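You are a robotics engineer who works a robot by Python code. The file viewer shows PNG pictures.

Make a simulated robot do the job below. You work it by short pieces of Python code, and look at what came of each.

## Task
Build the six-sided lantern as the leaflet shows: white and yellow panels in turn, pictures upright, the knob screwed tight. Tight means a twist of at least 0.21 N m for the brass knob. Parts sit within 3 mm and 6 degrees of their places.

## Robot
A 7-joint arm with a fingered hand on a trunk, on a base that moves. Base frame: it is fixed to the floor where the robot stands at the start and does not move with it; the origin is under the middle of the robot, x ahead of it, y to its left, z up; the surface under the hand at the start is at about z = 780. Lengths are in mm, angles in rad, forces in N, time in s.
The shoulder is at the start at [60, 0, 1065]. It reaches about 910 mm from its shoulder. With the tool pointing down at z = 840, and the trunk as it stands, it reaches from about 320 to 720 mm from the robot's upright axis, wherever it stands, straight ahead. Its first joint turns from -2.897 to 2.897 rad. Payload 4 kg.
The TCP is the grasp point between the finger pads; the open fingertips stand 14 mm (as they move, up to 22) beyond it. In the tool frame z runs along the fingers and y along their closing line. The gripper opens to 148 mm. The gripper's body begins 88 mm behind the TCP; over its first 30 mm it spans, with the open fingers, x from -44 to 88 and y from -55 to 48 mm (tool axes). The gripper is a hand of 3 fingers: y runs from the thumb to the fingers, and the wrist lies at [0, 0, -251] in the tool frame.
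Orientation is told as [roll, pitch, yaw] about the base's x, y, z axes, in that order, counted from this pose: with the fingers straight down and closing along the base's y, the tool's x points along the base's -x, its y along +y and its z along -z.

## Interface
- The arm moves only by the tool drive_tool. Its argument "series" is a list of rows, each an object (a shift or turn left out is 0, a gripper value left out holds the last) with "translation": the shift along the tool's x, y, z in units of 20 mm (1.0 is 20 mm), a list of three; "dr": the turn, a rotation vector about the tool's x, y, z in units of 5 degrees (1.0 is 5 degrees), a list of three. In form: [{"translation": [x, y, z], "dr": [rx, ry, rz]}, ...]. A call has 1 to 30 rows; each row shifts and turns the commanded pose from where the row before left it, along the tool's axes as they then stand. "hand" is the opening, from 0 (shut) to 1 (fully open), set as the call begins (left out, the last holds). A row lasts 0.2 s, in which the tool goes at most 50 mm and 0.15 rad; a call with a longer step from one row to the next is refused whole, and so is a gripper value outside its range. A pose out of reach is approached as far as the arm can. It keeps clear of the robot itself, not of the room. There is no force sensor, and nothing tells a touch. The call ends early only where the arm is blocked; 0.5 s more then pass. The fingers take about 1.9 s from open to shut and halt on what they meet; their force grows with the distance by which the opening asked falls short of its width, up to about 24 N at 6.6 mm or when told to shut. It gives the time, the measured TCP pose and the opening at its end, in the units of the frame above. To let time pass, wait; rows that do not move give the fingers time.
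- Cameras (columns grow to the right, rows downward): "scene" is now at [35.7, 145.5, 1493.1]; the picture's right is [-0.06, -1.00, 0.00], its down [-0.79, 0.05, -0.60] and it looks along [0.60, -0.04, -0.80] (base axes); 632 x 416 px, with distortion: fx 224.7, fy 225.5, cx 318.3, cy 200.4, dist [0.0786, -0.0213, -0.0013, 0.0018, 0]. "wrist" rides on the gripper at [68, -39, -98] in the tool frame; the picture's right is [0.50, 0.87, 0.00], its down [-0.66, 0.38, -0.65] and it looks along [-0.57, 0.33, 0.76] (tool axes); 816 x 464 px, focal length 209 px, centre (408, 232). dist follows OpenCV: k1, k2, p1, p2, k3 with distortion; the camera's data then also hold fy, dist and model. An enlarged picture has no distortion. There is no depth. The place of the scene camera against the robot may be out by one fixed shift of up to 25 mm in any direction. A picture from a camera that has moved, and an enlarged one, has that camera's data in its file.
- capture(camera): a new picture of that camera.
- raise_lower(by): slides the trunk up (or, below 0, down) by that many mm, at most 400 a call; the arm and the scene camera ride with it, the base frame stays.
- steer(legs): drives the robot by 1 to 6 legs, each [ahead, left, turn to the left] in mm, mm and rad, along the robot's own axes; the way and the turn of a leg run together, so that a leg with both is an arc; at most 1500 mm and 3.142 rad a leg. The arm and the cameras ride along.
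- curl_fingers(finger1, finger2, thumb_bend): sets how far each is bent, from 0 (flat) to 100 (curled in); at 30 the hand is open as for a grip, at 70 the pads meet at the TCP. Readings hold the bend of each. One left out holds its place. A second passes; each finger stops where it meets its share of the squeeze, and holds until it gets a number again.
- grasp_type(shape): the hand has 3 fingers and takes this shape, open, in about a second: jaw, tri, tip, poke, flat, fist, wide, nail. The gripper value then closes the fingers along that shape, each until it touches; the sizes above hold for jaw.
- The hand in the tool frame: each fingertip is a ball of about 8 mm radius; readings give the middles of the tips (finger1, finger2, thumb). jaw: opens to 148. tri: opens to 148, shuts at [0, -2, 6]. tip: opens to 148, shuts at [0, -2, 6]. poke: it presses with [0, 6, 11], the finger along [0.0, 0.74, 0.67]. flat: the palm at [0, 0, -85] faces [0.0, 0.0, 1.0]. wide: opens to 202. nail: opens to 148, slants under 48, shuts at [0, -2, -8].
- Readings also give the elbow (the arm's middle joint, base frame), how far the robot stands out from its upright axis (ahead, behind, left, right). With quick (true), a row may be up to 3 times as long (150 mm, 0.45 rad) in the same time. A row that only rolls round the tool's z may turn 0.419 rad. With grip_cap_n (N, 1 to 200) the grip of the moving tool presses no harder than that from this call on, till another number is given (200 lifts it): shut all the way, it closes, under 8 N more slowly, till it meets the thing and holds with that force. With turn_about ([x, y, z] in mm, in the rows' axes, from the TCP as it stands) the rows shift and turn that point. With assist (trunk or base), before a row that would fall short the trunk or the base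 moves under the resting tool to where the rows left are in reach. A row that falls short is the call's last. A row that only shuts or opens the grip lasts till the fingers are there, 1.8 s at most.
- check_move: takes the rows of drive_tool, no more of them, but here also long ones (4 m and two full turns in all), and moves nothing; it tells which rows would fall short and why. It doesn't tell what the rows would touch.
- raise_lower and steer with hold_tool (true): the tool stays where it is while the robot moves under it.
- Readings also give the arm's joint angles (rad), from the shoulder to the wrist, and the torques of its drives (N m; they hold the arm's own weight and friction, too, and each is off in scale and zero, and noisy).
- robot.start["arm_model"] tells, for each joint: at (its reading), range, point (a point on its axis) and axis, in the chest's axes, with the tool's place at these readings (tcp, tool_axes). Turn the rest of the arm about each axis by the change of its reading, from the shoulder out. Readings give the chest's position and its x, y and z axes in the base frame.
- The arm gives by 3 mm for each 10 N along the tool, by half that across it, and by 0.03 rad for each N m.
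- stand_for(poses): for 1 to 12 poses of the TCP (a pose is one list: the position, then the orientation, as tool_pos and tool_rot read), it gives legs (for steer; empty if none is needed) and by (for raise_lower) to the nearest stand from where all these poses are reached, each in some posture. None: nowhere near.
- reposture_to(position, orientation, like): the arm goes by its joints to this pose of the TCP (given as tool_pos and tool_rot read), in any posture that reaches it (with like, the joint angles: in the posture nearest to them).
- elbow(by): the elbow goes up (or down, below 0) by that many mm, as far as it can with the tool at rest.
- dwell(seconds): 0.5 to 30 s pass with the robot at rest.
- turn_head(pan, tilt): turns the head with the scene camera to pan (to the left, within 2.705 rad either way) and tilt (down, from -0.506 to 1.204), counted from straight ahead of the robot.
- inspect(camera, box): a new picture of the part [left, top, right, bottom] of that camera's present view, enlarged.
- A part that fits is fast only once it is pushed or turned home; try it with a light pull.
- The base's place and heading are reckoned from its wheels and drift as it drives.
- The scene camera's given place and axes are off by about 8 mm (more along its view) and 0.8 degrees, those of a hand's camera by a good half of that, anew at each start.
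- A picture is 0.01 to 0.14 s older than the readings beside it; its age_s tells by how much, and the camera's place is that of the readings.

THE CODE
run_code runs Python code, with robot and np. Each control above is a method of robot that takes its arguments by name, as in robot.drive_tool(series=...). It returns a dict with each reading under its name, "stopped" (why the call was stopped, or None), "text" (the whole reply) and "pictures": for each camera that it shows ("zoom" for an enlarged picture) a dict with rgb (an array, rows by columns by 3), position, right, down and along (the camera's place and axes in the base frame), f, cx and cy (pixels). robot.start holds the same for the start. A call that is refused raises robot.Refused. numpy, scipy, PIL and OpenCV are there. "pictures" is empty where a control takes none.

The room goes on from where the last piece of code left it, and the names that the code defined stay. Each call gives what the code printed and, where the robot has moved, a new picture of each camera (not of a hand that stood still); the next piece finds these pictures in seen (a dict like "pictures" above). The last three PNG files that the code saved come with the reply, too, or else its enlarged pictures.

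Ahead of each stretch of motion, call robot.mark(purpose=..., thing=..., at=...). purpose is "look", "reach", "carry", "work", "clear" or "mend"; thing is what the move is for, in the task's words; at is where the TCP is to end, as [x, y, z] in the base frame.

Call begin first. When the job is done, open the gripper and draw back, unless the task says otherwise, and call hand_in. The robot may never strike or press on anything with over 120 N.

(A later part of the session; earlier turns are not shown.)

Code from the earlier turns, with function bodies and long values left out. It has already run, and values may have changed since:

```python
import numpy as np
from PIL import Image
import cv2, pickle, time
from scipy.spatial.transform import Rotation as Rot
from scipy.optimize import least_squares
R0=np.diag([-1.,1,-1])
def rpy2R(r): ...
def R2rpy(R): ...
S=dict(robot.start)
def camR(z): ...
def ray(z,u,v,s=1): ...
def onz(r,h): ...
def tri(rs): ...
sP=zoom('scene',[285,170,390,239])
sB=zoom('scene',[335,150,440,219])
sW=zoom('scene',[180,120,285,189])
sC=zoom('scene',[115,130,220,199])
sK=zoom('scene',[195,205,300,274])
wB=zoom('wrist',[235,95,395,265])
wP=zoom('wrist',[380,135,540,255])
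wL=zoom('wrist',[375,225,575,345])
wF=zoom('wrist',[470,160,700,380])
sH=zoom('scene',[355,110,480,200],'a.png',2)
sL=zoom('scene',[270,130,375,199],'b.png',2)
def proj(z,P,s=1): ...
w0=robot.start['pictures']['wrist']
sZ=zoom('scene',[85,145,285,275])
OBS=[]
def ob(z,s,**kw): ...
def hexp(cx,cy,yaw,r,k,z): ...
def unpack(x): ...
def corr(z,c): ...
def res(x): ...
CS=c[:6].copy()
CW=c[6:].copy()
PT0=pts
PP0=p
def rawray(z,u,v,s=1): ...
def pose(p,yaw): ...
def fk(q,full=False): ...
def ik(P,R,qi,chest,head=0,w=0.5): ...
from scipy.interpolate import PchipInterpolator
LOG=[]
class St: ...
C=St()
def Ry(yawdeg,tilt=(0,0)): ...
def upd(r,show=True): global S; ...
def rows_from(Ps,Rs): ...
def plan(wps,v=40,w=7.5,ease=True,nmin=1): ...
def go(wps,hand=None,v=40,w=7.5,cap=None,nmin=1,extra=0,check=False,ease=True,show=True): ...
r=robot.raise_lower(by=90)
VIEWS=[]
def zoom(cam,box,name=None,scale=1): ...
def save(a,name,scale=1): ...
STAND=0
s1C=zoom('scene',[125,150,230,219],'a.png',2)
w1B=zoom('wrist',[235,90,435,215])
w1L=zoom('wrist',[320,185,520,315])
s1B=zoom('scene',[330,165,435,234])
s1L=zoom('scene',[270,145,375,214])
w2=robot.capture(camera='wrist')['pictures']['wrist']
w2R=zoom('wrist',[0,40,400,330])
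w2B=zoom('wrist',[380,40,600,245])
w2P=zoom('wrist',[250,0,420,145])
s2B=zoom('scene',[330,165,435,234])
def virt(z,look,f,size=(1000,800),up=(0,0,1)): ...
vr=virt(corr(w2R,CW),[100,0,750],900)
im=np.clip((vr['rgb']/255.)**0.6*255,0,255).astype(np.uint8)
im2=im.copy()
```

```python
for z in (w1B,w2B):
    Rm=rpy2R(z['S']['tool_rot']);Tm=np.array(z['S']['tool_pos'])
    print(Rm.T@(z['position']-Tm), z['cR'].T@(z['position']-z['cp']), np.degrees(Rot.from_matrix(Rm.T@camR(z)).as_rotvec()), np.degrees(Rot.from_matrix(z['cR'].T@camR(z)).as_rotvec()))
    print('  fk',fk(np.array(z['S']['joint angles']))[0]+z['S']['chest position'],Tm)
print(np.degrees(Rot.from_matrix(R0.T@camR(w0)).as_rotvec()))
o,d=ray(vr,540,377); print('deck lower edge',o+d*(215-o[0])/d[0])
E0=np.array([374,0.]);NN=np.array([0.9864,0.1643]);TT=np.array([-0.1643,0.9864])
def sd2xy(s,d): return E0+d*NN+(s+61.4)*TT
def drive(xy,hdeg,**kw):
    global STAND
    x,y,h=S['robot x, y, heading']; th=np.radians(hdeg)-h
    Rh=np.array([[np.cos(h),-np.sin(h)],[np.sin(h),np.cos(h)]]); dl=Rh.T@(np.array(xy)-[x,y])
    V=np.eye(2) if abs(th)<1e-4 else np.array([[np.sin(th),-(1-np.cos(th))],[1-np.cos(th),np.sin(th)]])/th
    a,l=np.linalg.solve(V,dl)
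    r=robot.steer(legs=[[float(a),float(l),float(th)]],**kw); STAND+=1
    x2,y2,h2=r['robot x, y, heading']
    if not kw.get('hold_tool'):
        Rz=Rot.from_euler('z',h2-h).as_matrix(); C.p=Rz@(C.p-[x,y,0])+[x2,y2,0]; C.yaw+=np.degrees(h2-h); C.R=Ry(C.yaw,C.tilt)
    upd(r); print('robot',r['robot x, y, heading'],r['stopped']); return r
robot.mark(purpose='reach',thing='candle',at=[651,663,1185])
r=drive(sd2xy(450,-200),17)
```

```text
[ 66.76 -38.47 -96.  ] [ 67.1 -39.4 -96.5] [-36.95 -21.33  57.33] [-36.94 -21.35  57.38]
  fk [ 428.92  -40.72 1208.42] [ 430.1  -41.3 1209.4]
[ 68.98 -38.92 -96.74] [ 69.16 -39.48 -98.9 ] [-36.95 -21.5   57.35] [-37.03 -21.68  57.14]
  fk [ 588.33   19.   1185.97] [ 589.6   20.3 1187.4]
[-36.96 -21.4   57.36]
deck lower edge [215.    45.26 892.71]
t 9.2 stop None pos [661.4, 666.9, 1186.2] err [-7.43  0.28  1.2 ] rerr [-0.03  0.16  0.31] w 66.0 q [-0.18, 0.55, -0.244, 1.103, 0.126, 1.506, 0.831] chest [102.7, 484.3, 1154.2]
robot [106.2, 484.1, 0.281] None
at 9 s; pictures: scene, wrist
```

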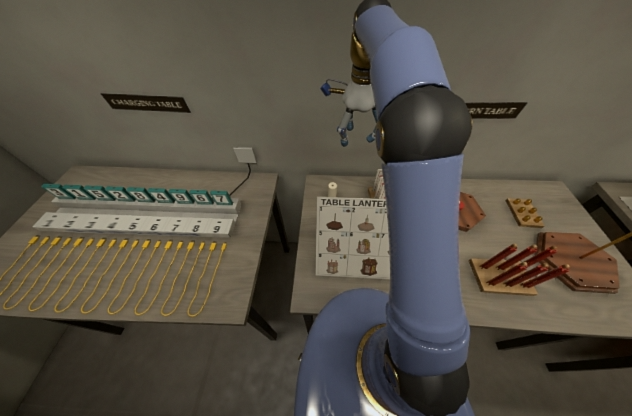

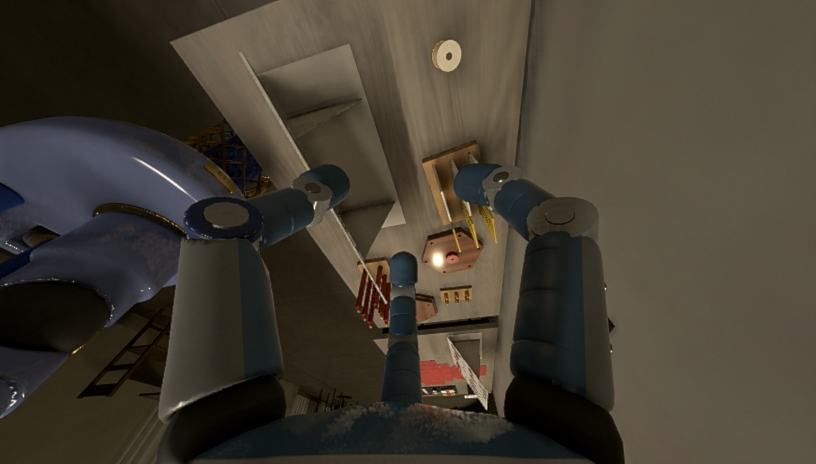

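```python
def chestT(S):
    A=np.array(S['chest axes']).T; u,_,vt=np.linalg.svd(A); return np.array(S['chest position'],float),u@vt
def rebase(Sold,Snew,p,yaw):
    c0,A0=chestT(Sold);c1,A1=chestT(Snew); dh=np.arctan2(A1[1,0],A1[0,0])-np.arctan2(A0[1,0],A0[0,0])
    Rz=Rot.from_euler('z',dh).as_matrix(); C.p=Rz@(p-c0)+c1; C.yaw=yaw+np.degrees(dh); C.R=Ry(C.yaw,C.tilt)
rebase(LOG[-2]['S'],S,LOG[-2]['cp'],-140); print(C.p,C.yaw,S['tool_pos'],np.degrees(S['tool_rot']),S['chest axes'])
def drive(xy,hdeg,**kw):
    global STAND
    c,A=chestT(S); x,y=c[:2]; h=np.arctan2(A[1,0],A[0,0]); th=np.radians(hdeg)-h
    Rh=np.array([[np.cos(h),-np.sin(h)],[np.sin(h),np.cos(h)]]); dl=Rh.T@(np.array(xy)-[x,y])
    V=np.eye(2) if abs(th)<1e-4 else np.array([[np.sin(th),-(1-np.cos(th))],[1-np.cos(th),np.sin(th)]])/th
    a,l=np.linalg.solve(V,dl); So=dict(S)
    r=robot.steer(legs=[[float(a),float(l),float(th)]],**kw); STAND+=1
    if not kw.get('hold_tool'): rebase(So,r,C.p,C.yaw)
    upd(r); print('robot',r['robot x, y, heading'],r['stopped']); return r
w3C=zoom('wrist',[380,20,516,97],'a.png',1.5); s3C=zoom('scene',[290,155,395,224],'b.png',2); w3L=zoom('wrist',[330,130,560,330],'c.png',1.5)
s3B=zoom('scene',[465,190,630,300])
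```

```text
[ 664.45  666.81 1184.9 ] -123.99006781102244 [661.4, 666.9, 1186.2] [  -0.11   -0.11 -123.82] [[0.9612, 0.2758, -0.0001], [-0.2758, 0.9612, -0.0003], [0.0, 0.0003, 1.0]]
at 9 s; pictures: a.png, b.png, c.png
```

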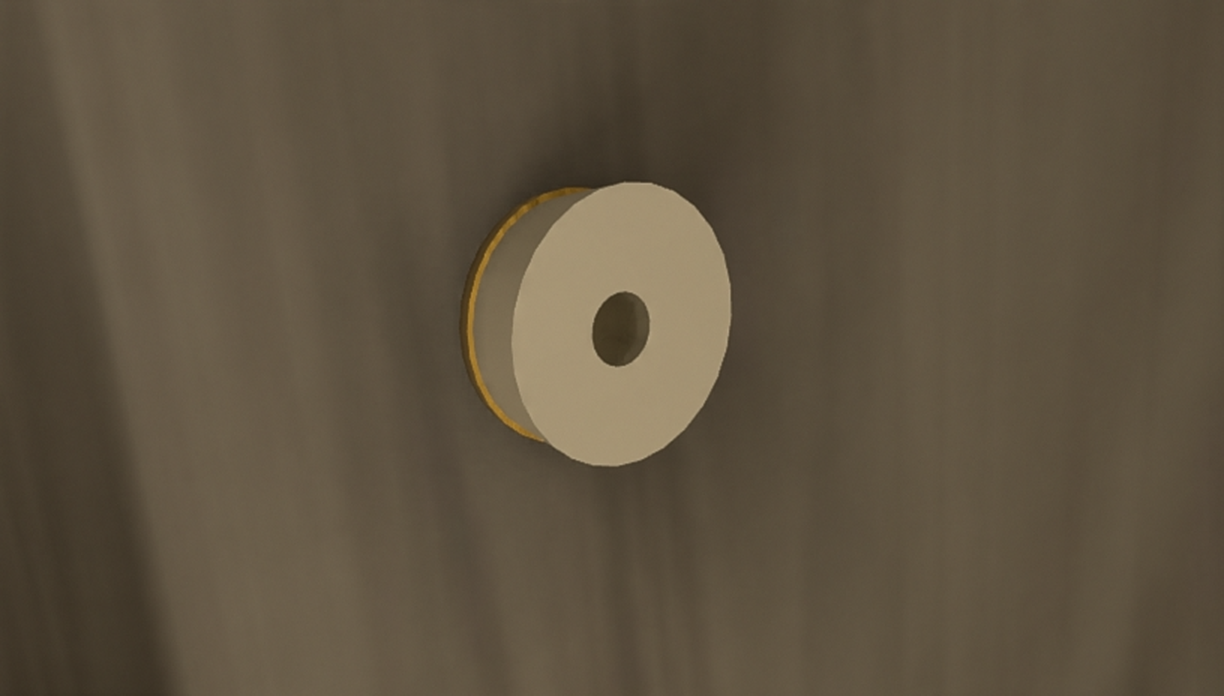

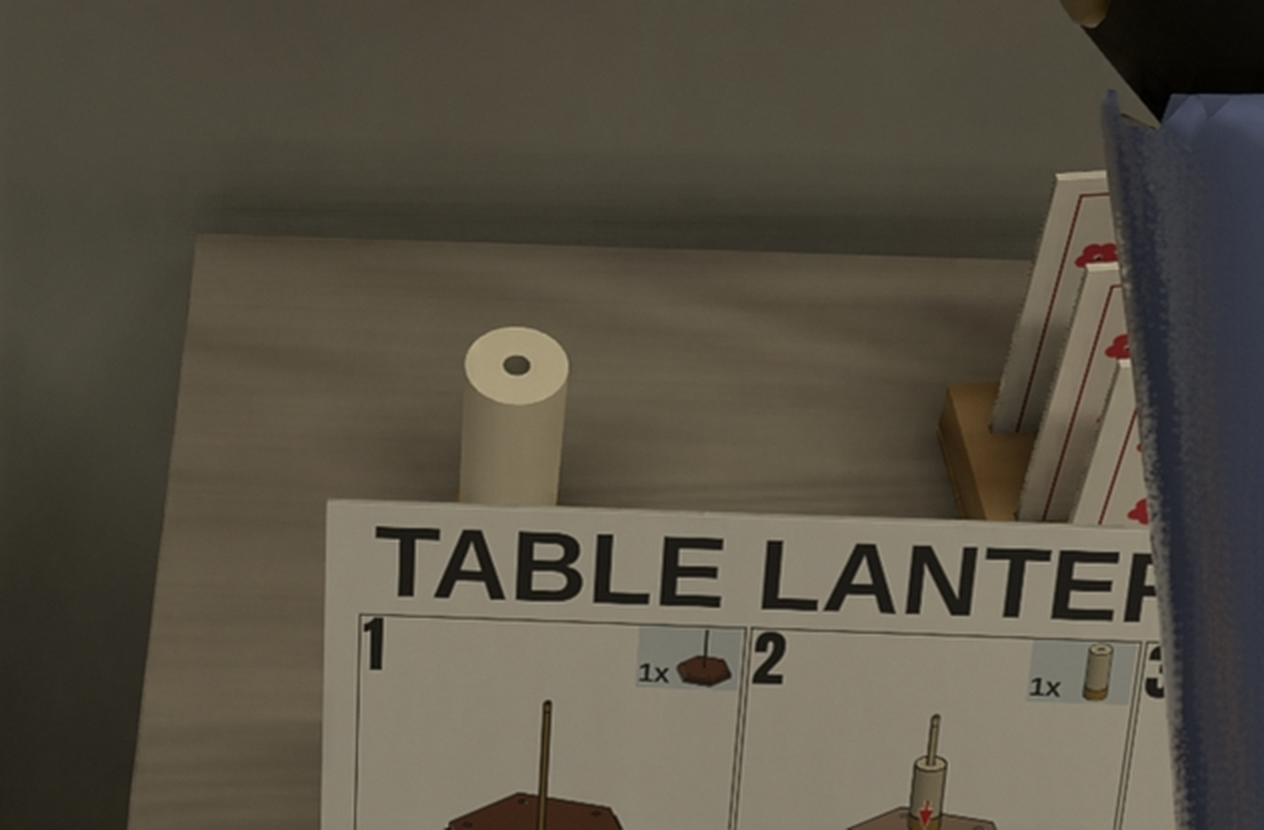

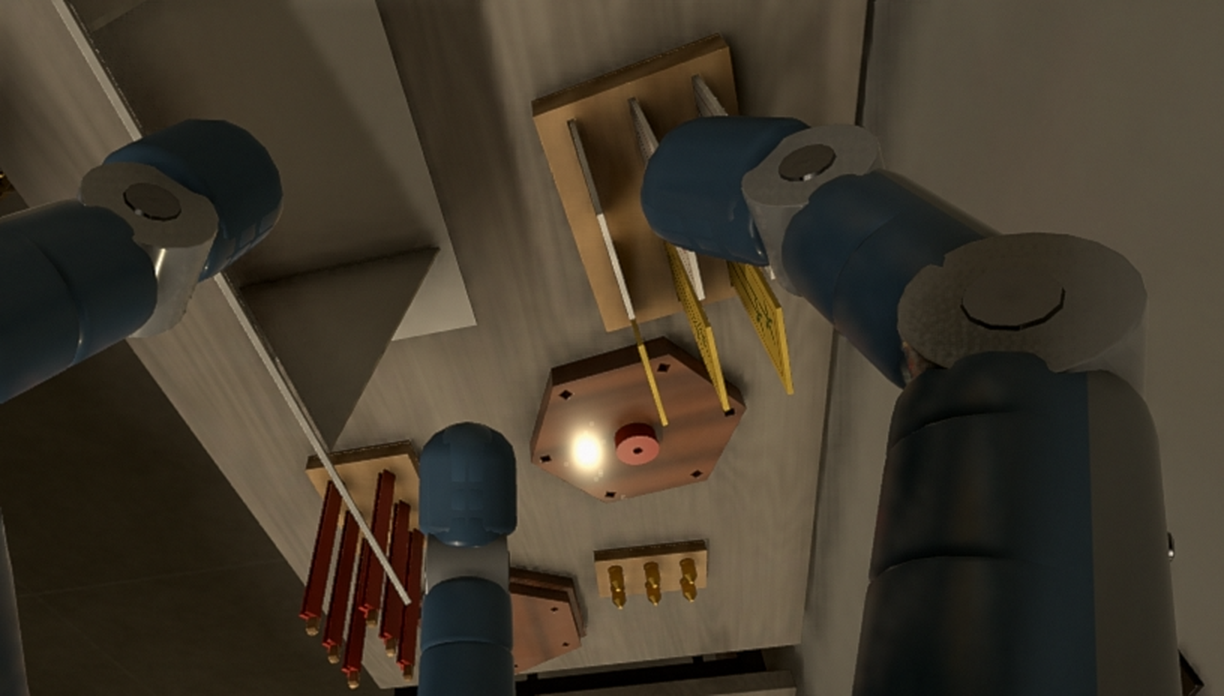

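```python
for z in (sP,sB,sW,sC,sK,sH,sL,sZ,wB,wP,wL,wF):
    z['S']={k:v for k,v in robot.start.items() if k!='pictures'}; z['stand']=0
MP=np.array([68.0,-39.1,-96.7]); MR=Rot.from_rotvec(np.radians([-36.95,-21.40,57.35])).as_matrix()
def handpose(z):
    Rm=rpy2R(z['S']['tool_rot']);Tm=np.array(z['S']['tool_pos'],float)
    R2=camR(z)@MR.T; R=Rot.from_matrix([Rm,R2]).mean().as_matrix()
    return (Tm+z['position']-R@MP)/2,R
def nominal(z):
    if z['cam']=='wrist':
        T,R=handpose(z); return T+R@MP,R@MR
    return np.array(z['position'],float),camR(z)
def ortho(z,cen,size,res,yaw=0):
    """top view on the plane z=cen[2]: up is +x, left is +y (turned by yaw)"""
    n=int(size/res); c,s=np.cos(np.radians(yaw)),np.sin(np.radians(yaw)); ex=np.array([c,s,0]);ey=np.array([-s,c,0])
    o=np.array(cen,float)+(ex+ey)*(size/2-res/2)
    M=camR(z).T@np.c_[-ey*res,-ex*res,o-z['position']]
    K=np.array([[z['f'],0,z['cx']-.5],[0,z['f'],z['cy']-.5],[0,0,1]])
    im=cv2.warpPerspective(z['rgb'],K@M,(n,n),flags=cv2.INTER_CUBIC|cv2.WARP_INVERSE_MAP)
    return im,(lambda u,v:o-ey*res*u-ex*res*v)
def darkblob(z,P,size=26,res=0.2,rel=0.55):
    im,back=ortho(z,P,size,res); g=cv2.GaussianBlur(im[...,0].astype(np.float32),(0,0),1.0)
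    bg=np.median(g); lo=np.percentile(g,2); m=(g<lo+(bg-lo)*rel).astype(np.uint8)
    n,lab,st,ce=cv2.connectedComponentsWithStats(m)
    if n<2: return None
    k=1+np.argmin([np.hypot(*(ce[i]-g.shape[0]/2))*res+(0 if 25<st[i,4]*res*res<130 else 1e3) for i in range(1,n)])
    if not 25<st[k,4]*res*res<130: return None
    cnt=max(cv2.findContours((lab==k).astype(np.uint8),cv2.RETR_EXTERNAL,cv2.CHAIN_APPROX_NONE)[0],key=len)
    (u,v),(a,b),an=cv2.minAreaRect(cnt)
    return back(u,v),(a+1)*res,(b+1)*res,st[k,4]*res*res
tiles=[]
for z,pre,ks in [(w1B,'bh',range(6)),(w1L,'lh',range(6)),(w2B,'bh',range(6)),(s1B,'bh',range(6)),(s2B,'bh',range(6)),(s1L,'lh',range(6)),(wB,'bh',range(6))]:
    zc=corr(z,CS if z['cam']=='scene' else CW); row=[]
    for k in ks:
        b=darkblob(zc,PT0[f'{pre}{k}']); row.append(ortho(zc,PT0[f'{pre}{k}'],26,0.2)[0])
        print(z.get('id'),pre,k,None if b is None else (b[0]-PT0[f'{pre}{k}'],np.round(b[1:],1)))
    tiles.append(np.hstack(row))
save(np.clip(np.vstack(tiles)*1.6,0,255).astype(np.uint8),'a.png')
```

```text
1 bh 0 (array([1.46, 1.13, 0.  ]), array([ 8.7,  9. , 71.6]))
1 bh 1 (array([0.88, 1.35, 0.  ]), array([ 8.8,  9.2, 76.3]))
1 bh 2 (array([0.31, 0.88, 0.  ]), array([ 9.2,  9.2, 78.2]))
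1 bh 3 (array([0.34, 0.42, 0.  ]), array([ 9.1,  9.2, 77.8]))
1 bh 4 (array([0.73, 0.07, 0.  ]), array([ 8.7,  9. , 73. ]))
1 bh 5 (array([ 1. , -0.6,  0. ]), array([ 6.7,  8.5, 51.7]))
2 lh 0 (array([0.95, 0.61, 0.  ]), array([ 9.2, 10. , 77.8]))
2 lh 1 (array([1.16, 0.67, 0.  ]), array([ 9.1,  9. , 74.7]))
2 lh 2 (array([1.12, 0.45, 0.  ]), array([ 9.1,  9.3, 76.6]))
2 lh 3 (array([1.05, 0.78, 0.  ]), array([ 9.2,  9.5, 78.2]))
2 lh 4 (array([1.1 , 0.79, 0.  ]), array([ 9.4,  9.5, 81.6]))
2 lh 5 (array([0.88, 0.6 , 0.  ]), array([ 9.4,  9.5, 80. ]))
6 bh 0 (array([-4.4, -3.6,  0. ]), array([ 8.8,  8.8, 71.4]))
6 bh 1 (array([-5.2, -3.3,  0. ]), array([ 9. ,  9.1, 74.4]))
6 bh 2 (array([-5.85, -3.97,  0.  ]), array([ 9.5,  8.9, 78.5]))
6 bh 3 (array([-5.89, -4.89,  0.  ]), array([ 8.7,  8.7, 69.4]))
6 bh 4 (array([-4.97, -5.34,  0.  ]), array([ 7.5,  6.7, 44.3]))
6 bh 5 None
3 bh 0 (array([0.3 , 0.26, 0.  ]), array([ 8.7,  8.8, 71.2]))
3 bh 1 (array([0.19, 0.38, 0.  ]), array([ 8.7,  9.1, 73.6]))
3 bh 2 (array([-0.27,  0.64,  0.  ]), array([ 9.1,  8.9, 74.9]))
3 bh 3 (array([-0.59,  0.73,  0.  ]), array([ 8.9,  9. , 74.8]))
3 bh 4 (array([-0.58,  0.45,  0.  ]), array([ 8.9,  9. , 73.7]))
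3 bh 5 (array([-10.78,   6.98,   0.  ]), array([17.7,  7.2, 74. ]))
8 bh 0 (array([0.36, 0.28, 0.  ]), array([ 8.7,  8.8, 70.9]))
8 bh 1 (array([0.21, 0.42, 0.  ]), array([ 8.7,  9.1, 73.8]))
8 bh 2 (array([-0.22,  0.61,  0.  ]), array([ 9.2,  8.9, 75.6]))
8 bh 3 None
8 bh 4 None
8 bh 5 None
4 lh 0 (array([0.03, 0.01, 0.  ]), array([ 9.2,  9.8, 83.4]))
4 lh 1 (array([0.27, 0.03, 0.  ]), array([ 9.6,  9.3, 82.1]))
4 lh 2 (array([ 0.39, -0.03,  0.  ]), array([ 9.3,  9.7, 84.4]))
4 lh 3 (array([-0.02,  0.66,  0.  ]), array([ 9.4,  9.7, 84.2]))
4 lh 4 (array([-0.34,  0.61,  0.  ]), array([ 9.7,  9.5, 84.3]))
4 lh 5 (array([-0.31,  0.36,  0.  ]), array([ 9.4,  9.6, 82.8]))
None bh 0 (array([1.55, 0.67, 0.  ]), array([ 8.7,  8.9, 69.9]))
None bh 1 (array([0.79, 0.85, 0.  ]), array([ 8.8,  9.2, 73.9]))
None bh 2 (array([-0.1 ,  0.35,  0.  ]), array([ 8.9,  9. , 75.4]))
None bh 3 (array([ 0.05, -0.24,  0.  ]), array([ 9.1,  9.2, 77.1]))
None bh 4 None
None bh 5 (array([ 1.16, -1.01,  0.  ]), array([ 6.9,  8.2, 50.4]))
at 9 s; pictures: a.png
```

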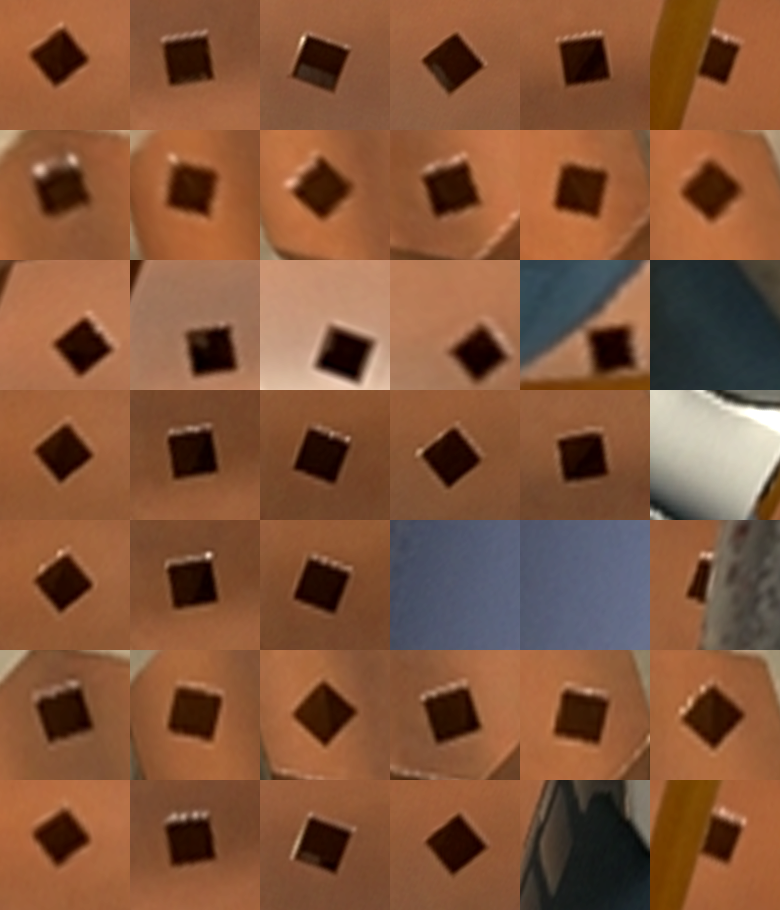

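```python
PAR={}; PRI={}
def par(n,v,prior=None,sig=None):
    if n not in PAR: PAR[n]=np.atleast_1d(np.array(v,float))
    if sig is not None: PRI[n]=(np.atleast_1d(np.array(v if prior is None else prior,float)),np.atleast_1d(np.array(sig,float)))
par('cs',CS,np.zeros(6),[15,15,15,.012,.012,.012]); par('cw',CW,np.zeros(6),[4,4,4,.007,.007,.007])
par('base',[PP0['bx'],PP0['by'],PP0['byaw']]); par('bz',808); par('rh',90); par('rodz',1019); par('rc',112); par('rb',122.6); par('tz',780,780,3)
par('lid',[PP0['lx'],PP0['ly'],PP0['lyaw']]); par('lz',805); par('rl',105.4); par('lbz',823)
par('pgrid',[497.5,42.1,0.166,54,52,961]); par('fgrid',[771.4,-38.5,0.11,42,40,825.5])
def point(n,P=None):
    P=P or PAR
    if n in P: return P[n]
    if n[:2] in('bh','bc','bb'): return hexp(*P['base'],P[{'bh':'rh','bc':'rc','bb':'rb'}[n[:2]]][0],int(n[2]),P['tz' if n[:2]=='bb' else 'bz'][0])
    if n=='lboss': return np.r_[P['lid'][:2],P['lbz']]
    if n[:2] in('lh','lc','lb'): return hexp(*P['lid'],P['rh' if n[:2]=='lh' else 'rl'][0],int(n[2]),P['tz' if n[:2]=='lb' else 'lz'][0])
    if n=='rodtop': return np.r_[P['base'][:2],P['rodz']]
    if n[0]=='p':
        x,y,a,dx,dy,z=P['pgrid'];i=int(n[1]);u,v=(i//3)*dx,(i%3)*dy
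        return np.array([x+u*np.cos(a)-v*np.sin(a),y+u*np.sin(a)+v*np.cos(a),z])
    if n[0]=='f':
        x,y,a,dx,dy,z=P['fgrid'];i=int(n[1]);u,v=(i//2)*dx,-(i%2)*dy
        return np.array([x+u*np.cos(a)-v*np.sin(a),y+u*np.sin(a)+v*np.cos(a),z])
    raise KeyError(n)
def standT(k,P=None):
    """world (stand 0) -> odometry frame of stand k"""
    P=P or PAR
    if k==0: return np.eye(3),np.zeros(3)
    x,y,a=P[f'st{k}']; R=Rot.from_euler('z',a).as_matrix(); c=np.array([630.,0,0])
    return R,c-R@c+[x,y,0]
def posekey(z): return 'hp%.1f'%z['S']['time_s']
def campose(z,P=None):
    P=P or PAR
    if 'nom' not in z: z['nom']=nominal(z)
    T,R=z['nom']; c=P['cs' if z['cam']=='scene' else 'cw']
    if z['cam']=='wrist' and posekey(z) in P:
        e=P[posekey(z)]; T=T+e[:3]; R=Rot.from_rotvec(e[3:]).as_matrix()@R
    return T+R@c[:3],R@Rot.from_rotvec(c[3:]).as_matrix()
def cz(z,world=False):
    T,R=campose(z); q=dict(z)
    if world: Rs,ts=standT(z['stand']); T=Rs.T@(T-ts); R=Rs.T@R
    q['position']=T; q['right'],q['down'],q['along']=R.T; return q
OB={}
def add(z,s=1,sig=1.0,**kw):
    if z['cam']=='wrist': par(posekey(z),np.zeros(6),None,[.4,.4,.4,.001,.001,.001])
    if z['stand']: par(f"st{z['stand']}",PAR.get(f"st{z['stand']-1}",np.zeros(3)).copy(),None,[30,30,.05])
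    d=OB.setdefault(id(z),(z,{}))[1]
    for n,(u,v) in kw.items():
        d[n]=(u/s,v/s,sig)
        try: point(n)
        except KeyError: par(n,INIT[n])
def addholes(z,pre,ks,sig=0.35,size=26,verbose=False):
    if z['stand']: par(f"st{z['stand']}",PAR.get(f"st{z['stand']-1}",np.zeros(3)).copy(),None,[30,30,.05])
    zc=cz(z,True)
    for k in ks:
        b=darkblob(zc,point(f'{pre}{k}'),size)
        if b is not None and 8<min(b[1:3]) and max(b[1:3])<10.3: add(z,1,sig,**{f'{pre}{k}':proj(zc,b[0])[0]})
        elif verbose: print('no hole',k,b)
def solve(names=None,views=None,verbose=True):
    names=names or list(PAR); sz=[len(PAR[n]) for n in names]; ix=np.cumsum([0]+sz)
    obs=[o for o in OB.values() if views is None or any(o[0] is v for v in views)]
    def f(x):
        P=dict(PAR); P.update({n:x[ix[i]:ix[i+1]] for i,n in enumerate(names)}); r=[]; pc={}
        for z,d in obs:
            T,R=campose(z,P); Rs,ts=standT(z['stand'],P)
            for n in d:
                if n not in pc: pc[n]=point(n,P)
            X=np.array([pc[n] for n in d])@Rs.T+ts; q=(X-T)@R; o=np.array(list(d.values()))
            r.append((np.c_[q[:,0]/q[:,2]*z['f']+z['cx']-o[:,0],q[:,1]/q[:,2]*z['f']+z['cy']-o[:,1]]/o[:,2:]).ravel())
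        for n in names:
            if n in PRI: r.append((P[n]-PRI[n][0])/PRI[n][1])
        return np.concatenate(r)
    s=least_squares(f,np.concatenate([PAR[n] for n in names]),x_scale='jac',loss='soft_l1',f_scale=2,max_nfev=40)
    sd=np.sqrt(np.diag(np.linalg.pinv(s.jac.T@s.jac)))
    for i,n in enumerate(names): PAR[n]=s.x[ix[i]:ix[i+1]]; SD[n]=sd[ix[i]:ix[i+1]]
    lab=[(z.get('id'),n) for z,d in obs for n in d]; e=np.linalg.norm(s.fun[:2*len(lab)].reshape(-1,2),axis=1)
    if verbose: print('rms',np.sqrt(np.mean(e**2)).round(2),'outliers',[(l,round(float(x),1)) for l,x in zip(lab,e) if x>3])
SD={}; INIT=dict(PT0); INIT['candle']=np.array([733,724,872.])
for z,n,u,v,s in OBS:
    if not n.startswith('tip') and n[:2] not in('bh','lh'): add(z,s,1.0,**{n:(u,v)})
for z,pre,ks in [(w1B,'bh',range(5)),(w1L,'lh',range(6)),(w2B,'bh',range(4)),(s1B,'bh',range(5)),(s1L,'lh',range(6)),(wB,'bh',range(4)),(wL,'lh',range(6)),(sB,'bh',range(5)),(sL,'lh',range(6))]: addholes(z,pre,ks)
add(w2B,1.5,1,rodtop=(528,650),f0=(675,205),f1=(686,274),f2=(755,163),f3=(762,238),f4=(840,119),f5=(842,198))
add(w2P,1.5,1,p0=(629,629),p1=(495,446),p2=(326,216),p3=(780,526),p4=(654,318),p5=(493,52),h0=(716,609),h1=(442,176))
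add(s1C,2,0.7,candle=(598,391)); add(w3C,1.5,0.7,candle=(621,329)); add(s3C,2,0.7,candle=(517,365),leafTL=(328,500),w2l=(1056,174),w1l=(1086,264))
add(w3L,1.5,1,lh0=(664,368),lh1=(566,394),lh2=(545,459),lh3=(610,494),lh4=(697,474),lh5=(729,412),lboss=(637,450),y0r=(666,425),y1r=(728,410),y2r=(791,393),w0r=(633,319),w1r=(702,299))
d=OB[id(w3L)][1]; dd={f'lh{(k+1)%6}':d.pop(f'lh{k}') for k in range(6)}; d.update(dd)
solve()
def show(*ns):
    for n in ns: print(n,PAR[n]*([1,1,1,57.3,57.3,57.3] if n[:2] in('cs','cw','hp') else 1),'+-',SD.get(n,0)*([1,1,1,57.3,57.3,57.3] if n[:2] in('cs','cw','hp') else 1))
show('cs','cw','base','bz','rh','rodz','tz','lid','lz','lbz','pgrid','fgrid','candle','st1',*[n for n in PAR if n[:2]=='hp'])
```

```text
rms 1.08 outliers [((None, 'bb3'), 4.7), ((None, 'bb3'), 4.4), ((None, 'h1'), 3.4)]
cs [-14.16  -7.55   2.44   0.48  -0.22   0.28] +- [2.99 1.99 2.52 0.06 0.21 0.27]
cw [ 1.87 -0.04  3.4  -0.21  0.19 -0.09] +- [1.04 1.71 2.03 0.06 0.22 0.26]
base [ 630.61 -154.42    0.69] +- [0.85 0.81 0.01]
bz [811.45] +- [2.53]
rh [90.23] +- [0.19]
rodz [1020.78] +- [2.55]
tz [781.11] +- [2.49]
lid [776.91 203.57   0.31] +- [1.6  1.64 0.01]
lz [804.7] +- [2.51]
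lbz [822.65] +- [2.59]
pgrid [495.21  40.92   0.17  55.09  52.36 961.7 ] +- [0.64 0.48 0.01 0.29 0.18 2.52]
fgrid [769.62 -39.97   0.12  41.29  39.71 826.46] +- [0.91 1.58 0.01 0.31 0.42 2.61]
candle [726.47 720.   873.12] +- [4.59 2.04 2.74]
st1 [ 3.76 11.97  0.  ] +- [3.9  1.52 0.  ]
hp0.0 [-0.04  0.04  0.54 -0.02 -0.01 -0.02] +- [0.34 0.35 0.38 0.04 0.04 0.04]
hp1.7 [ 0.04 -0.03 -0.13  0.02  0.01  0.02] +- [0.34 0.35 0.34 0.04 0.04 0.04]
hp6.1 [ 0.43 -1.05 -0.55 -0.05 -0.08  0.  ] +- [0.46 0.65 0.42 0.05 0.07 0.05]
hp9.2 [-0.73  0.61  0.11  0.02  0.09 -0.  ] +- [0.57 0.51 0.38 0.05 0.08 0.06]
at 9 s; pictures: none, as the robot has not moved
```

```python
def here(n_or_p):
    p=point(n_or_p) if isinstance(n_or_p,str) else np.array(n_or_p,float)
    R,t=standT(STAND); return R@p+t
pc=here('candle'); print(pc)
wp=[([pc[0]-8,pc[1]-8,1000],-124),([pc[0],pc[1],920],-124),([pc[0],pc[1],880],-124)]
go(wp,check=True)
robot.mark(purpose='reach',thing='candle',at=[float(pc[0]),float(pc[1]),869])
go(wp,v=35)
w4=zoom('wrist',[290,130,530,330],'a.png',1.5); s4=zoom('scene',[290,140,395,209],'b.png',2)
print(S['fingertips'],S['elbow'])
```

```text
[728.22 732.23 873.12]
10 rows: every row is in reach
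fingertips at the last pose, as now bent (base frame): [[761.0, 750.0, 875.0], [721.0, 690.0, 875.0], [689.0, 755.0, 875.0]]
t 12.0 stop None pos [725.1, 730.3, 880.7] err [-3.12 -1.93  0.7 ] rerr [-0.03  0.16  0.18] w 66.0 q [-0.194, 1.112, -0.18, 1.026, 0.188, 1.023, 0.881] chest [104.0, 485.4, 1154.3]
[[35.9, 19.8, 6.6], [-35.6, 19.3, 5.9], [-0.3, -42.1, 6.1]] [446.6, 639.5, 1270.5]
at 12 s; pictures: scene, wrist, a.png, b.png
```

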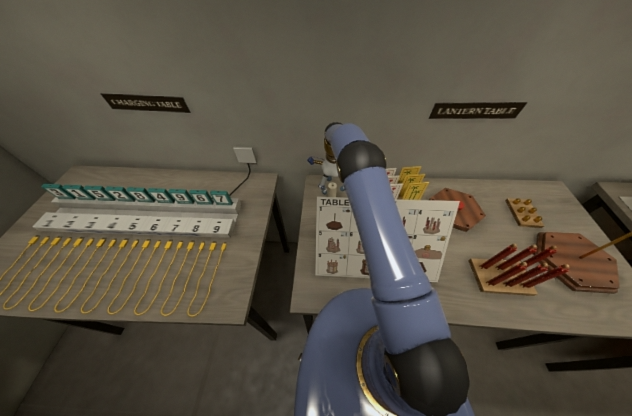

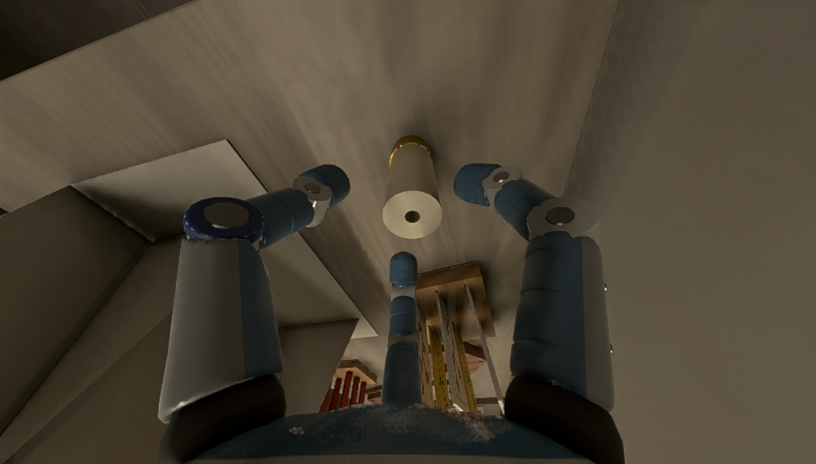

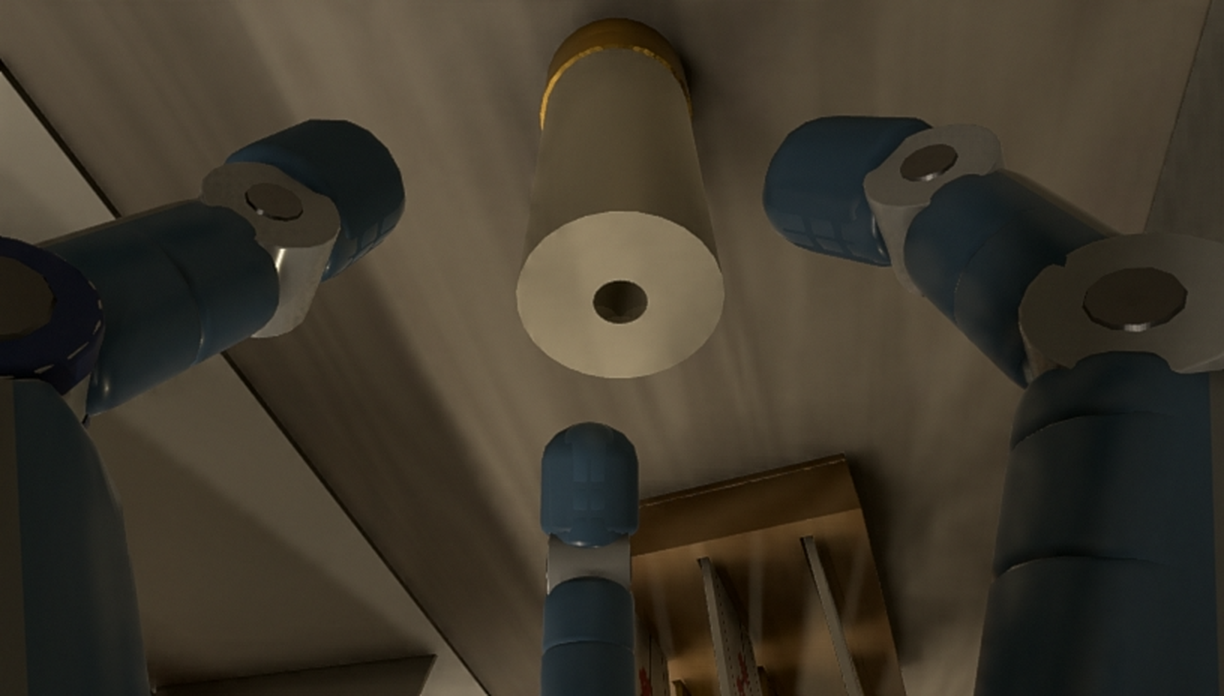

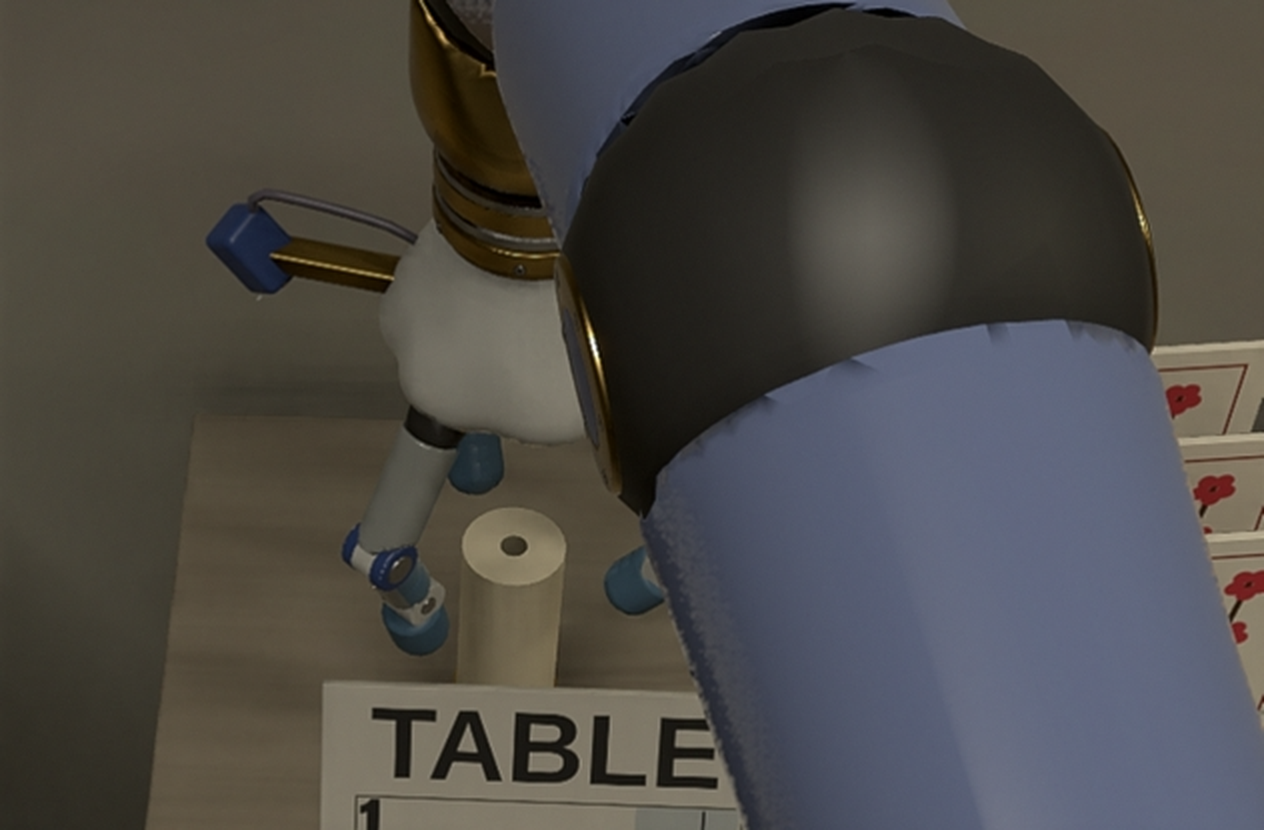

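```python
add(w4,1.5,0.7,candle=(620.5,302)); add(s4,2,0.7,candle=(513.5,545))
solve(); show('cs','cw','candle','st1','tz',posekey(w4))
pc=here('candle'); Th,Rh=handpose(w4); print(pc,Th,pc-Th)
zc=cz(w4); 
for uv in [(517,298),(723,298),(620,211),(620,378),(593,302),(647,302)]: print(onz(ray(zc,*uv,1.5),pc[2])-pc)
zc=cz(s4); tp=np.array(S['fingertips'])@Rh.T+Th; print(proj(zc,tp,2)); print(proj(cz(w4),tp,1.5))
```

```text
rms 1.07 outliers [((None, 'bb3'), 4.7), ((None, 'bb3'), 4.3), ((None, 'h1'), 3.6)]
cs [-17.39  -9.11   4.13   0.47   0.08   0.68] +- [2.79 1.93 2.44 0.06 0.19 0.24]
cw [ 2.42 -0.19  3.94 -0.23 -0.11  0.3 ] +- [1.04 1.73 2.04 0.06 0.2  0.22]
candle [732.99 716.94 873.18] +- [3.97 1.59 2.62]
st1 [-1.19 13.55  0.  ] +- [3.52 1.27 0.  ]
tz [781.39] +- [2.53]
hp12.0 [-0.37  0.27 -0.18  0.01  0.01 -0.01] +- [0.41 0.41 0.41 0.06 0.06 0.06]
[729.43 730.83 873.18] [725.01 730.8  880.97] [ 4.42  0.03 -7.79]
[-17.71   2.05   0.  ]
[17.76 -0.48  0.  ]
[ 1.03 17.76  0.  ]
[ -1.07 -18.05   0.  ]
[-4.69  0.26  0.  ]
[ 4.65 -0.41  0.  ]
[[478.66 466.78]
 [627.27 574.83]
 [428.19 614.84]]
[[821.5  196.05]
 [592.22 464.46]
 [353.59 202.64]]
at 12 s; pictures: none, as the robot has not moved
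```

```python
C.p=Th.copy()   # rows are relative: plan from the measured place
def grip(h,cap=None,n=1):
    kw={} if cap is None else {'grip_cap_n':float(cap)}
    r=robot.drive_tool(series=[{'translation':[0,0,0],'dr':[0,0,0]}]*n,hand=float(h),**kw); upd(r); print(S['fingertips'],S['bend']); return r
go([([pc[0],pc[1],868],-124)],v=8)
grip(0,12)
w5=zoom('wrist',[290,130,530,330],'a.png',1.5)
```

```text
t 12.7 stop None pos [728.6, 730.1, 869.0] err [-0.83 -0.73  1.  ] rerr [-0.03  0.16  0.18] w 66.0 q [-0.188, 1.148, -0.178, 0.991, 0.19, 1.021, 0.881] chest [103.9, 485.5, 1154.3]
t 15.3 stop None pos [728.9, 730.2, 869.0] err [-0.53 -0.63  1.  ] rerr [-0.03  0.16  0.18] w 29.9 q [-0.188, 1.148, -0.178, 0.991, 0.19, 1.021, 0.881] chest [104.1, 485.5, 1154.3]
[[20.4, 11.2, 6.0], [-19.9, 11.3, 6.2], [-0.1, -21.3, 6.1]] [62.0, 62.0, 62.0]
at 15 s; pictures: scene, wrist, a.png
```

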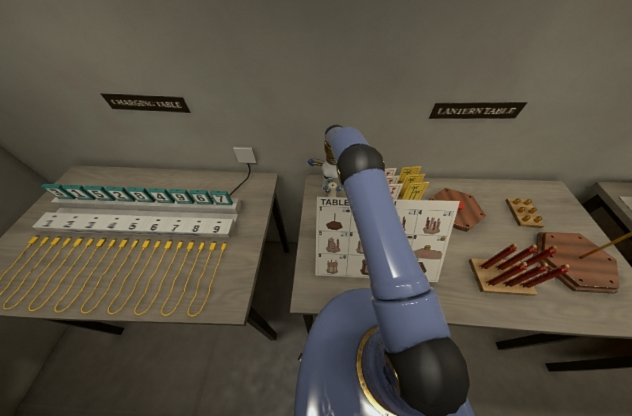

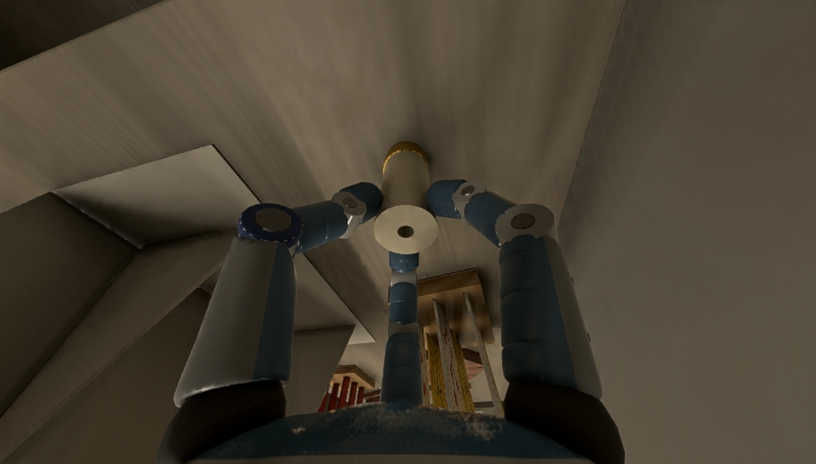

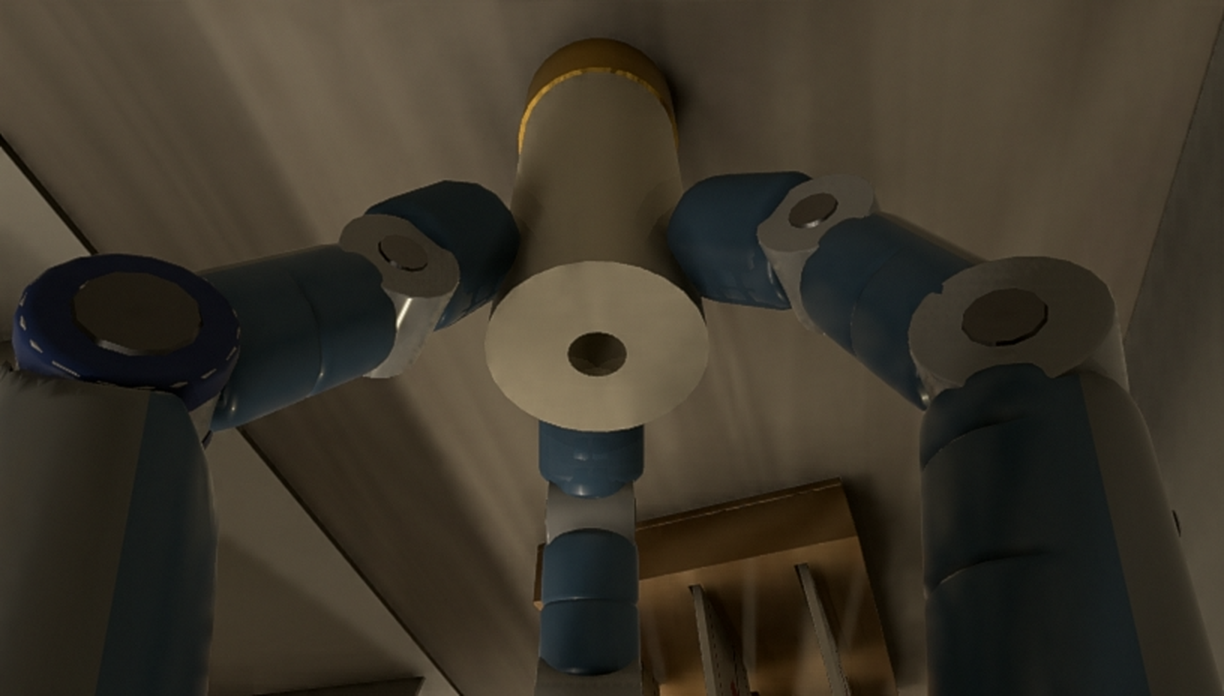

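```python
add(w5,1.5,1.0,candle=(597,354))
robot.mark(purpose='carry',thing='candle',at=[631,-154,1170])
c,A=chestT(S); tgt=c+A@np.array([482,-47,0]); tgt[2]=1170; print(tgt)
wp=[([C.p[0],C.p[1],900],-124),([690,690,1100],-124),([630,600,1165],-124),(tgt,-124)]
go(wp,check=True)
go(wp,v=42)
w6=zoom('wrist',[290,130,530,330],'a.png',1.5)
if not S['stopped'] and S['gripper_width']>25:
    Rs,ts=standT(STAND); xy=(Rs@np.r_[sd2xy(-130,-240),0]+ts)[:2]
    drive(xy,0)
```

```text
[ 580.39  573.16 1170.  ]
13 rows: every row is in reach
fingertips at the last pose, as now bent (base frame): [[603.0, 583.0, 1165.0], [580.0, 550.0, 1165.0], [564.0, 585.0, 1165.0]]
t 18.2 stop None pos [579.9, 571.9, 1172.2] err [-0.49 -1.26  2.2 ] rerr [-0.05  0.03  0.18] w 29.8 q [-0.119, 0.216, -0.271, 1.639, 0.058, 1.297, 0.707] chest [104.1, 485.5, 1154.3]
t 22.1 stop None pos [632.9, -130.6, 1172.8] err [3.24 1.26 2.4 ] rerr [0.02 0.24 0.24] w 29.8 q [-0.119, 0.218, -0.271, 1.635, 0.059, 1.3, 0.707] chest [146.7, -96.1, 1154.7]
robot [144.4, -95.5, 0.018] None
at 22 s; pictures: scene, wrist, a.png
```

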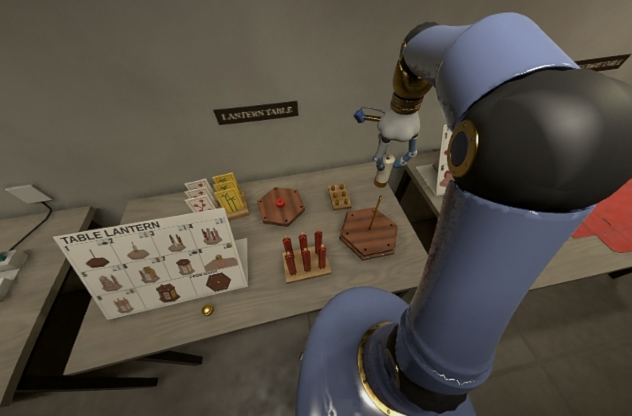

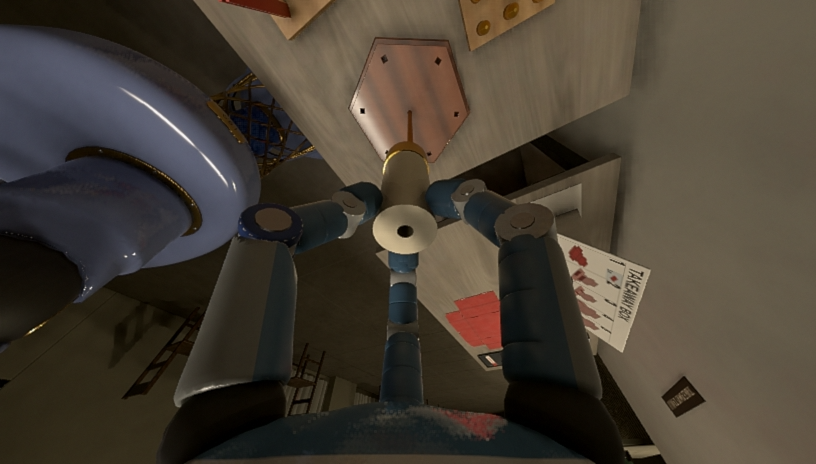

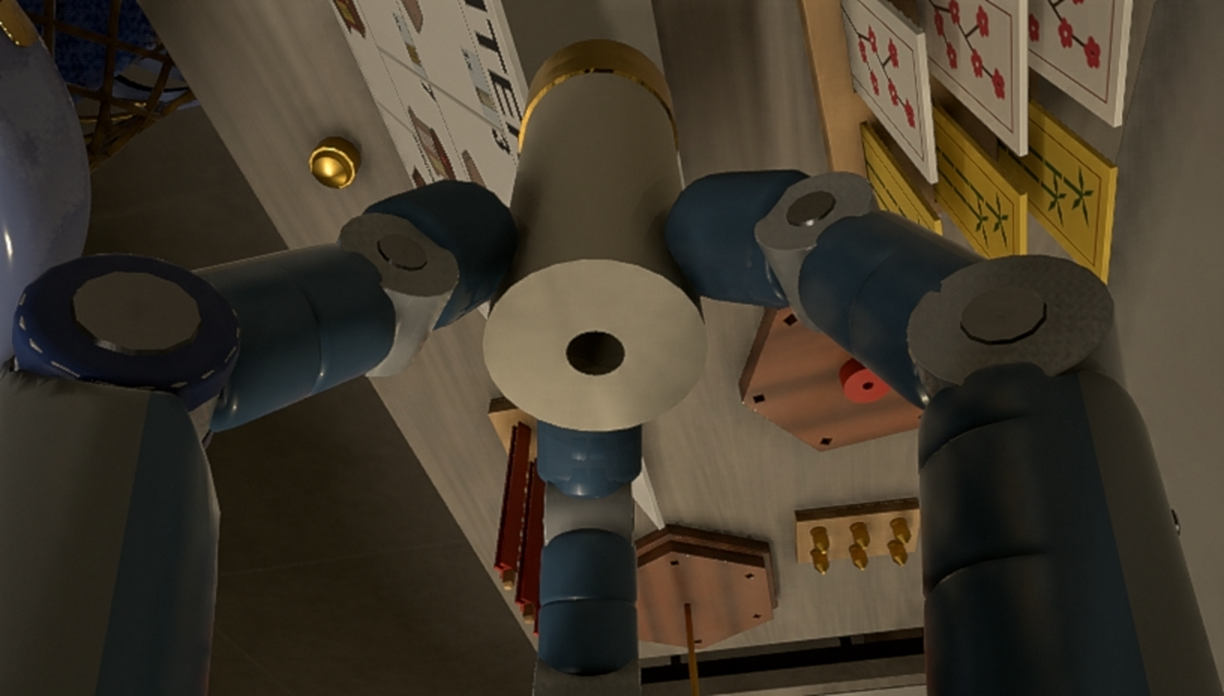

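```python
w7B=zoom('wrist',[290,30,530,166],'a.png',1.5); w7C=zoom('wrist',[290,130,530,330])
s7B=zoom('scene',[320,195,425,264],'b.png',2); s7C=zoom('scene',[335,145,440,214],'c.png',2); s7L=zoom('scene',[250,175,355,244]); s7P=zoom('scene',[260,220,365,289])
par('st2',PAR['st1'].copy(),np.zeros(3),[30,30,.05])
for z in (w7B,s7B):
    print([None if b is None else b[0]-point(f'bh{k}') for k in range(6) for b in [darkblob(cz(z,True),point(f'bh{k}'),44)]])
```

```text
[array([ 3.85, -4.94,  0.  ]), array([ 3.4, -5.7,  0. ]), array([ 3.8 , -6.43,  0.  ]), None, array([ 5.02, -5.64,  0.  ]), array([ 4.74, -5.03,  0.  ])]
[array([ 5.  , -6.04,  0.  ]), array([ 4.68, -6.77,  0.  ]), array([ 5.17, -7.22,  0.  ]), array([ 5.83, -7.09,  0.  ]), array([ 5.94, -6.62,  0.  ]), array([ 5.65, -6.08,  0.  ])]
at 22 s; pictures: a.png, b.png, c.png
```

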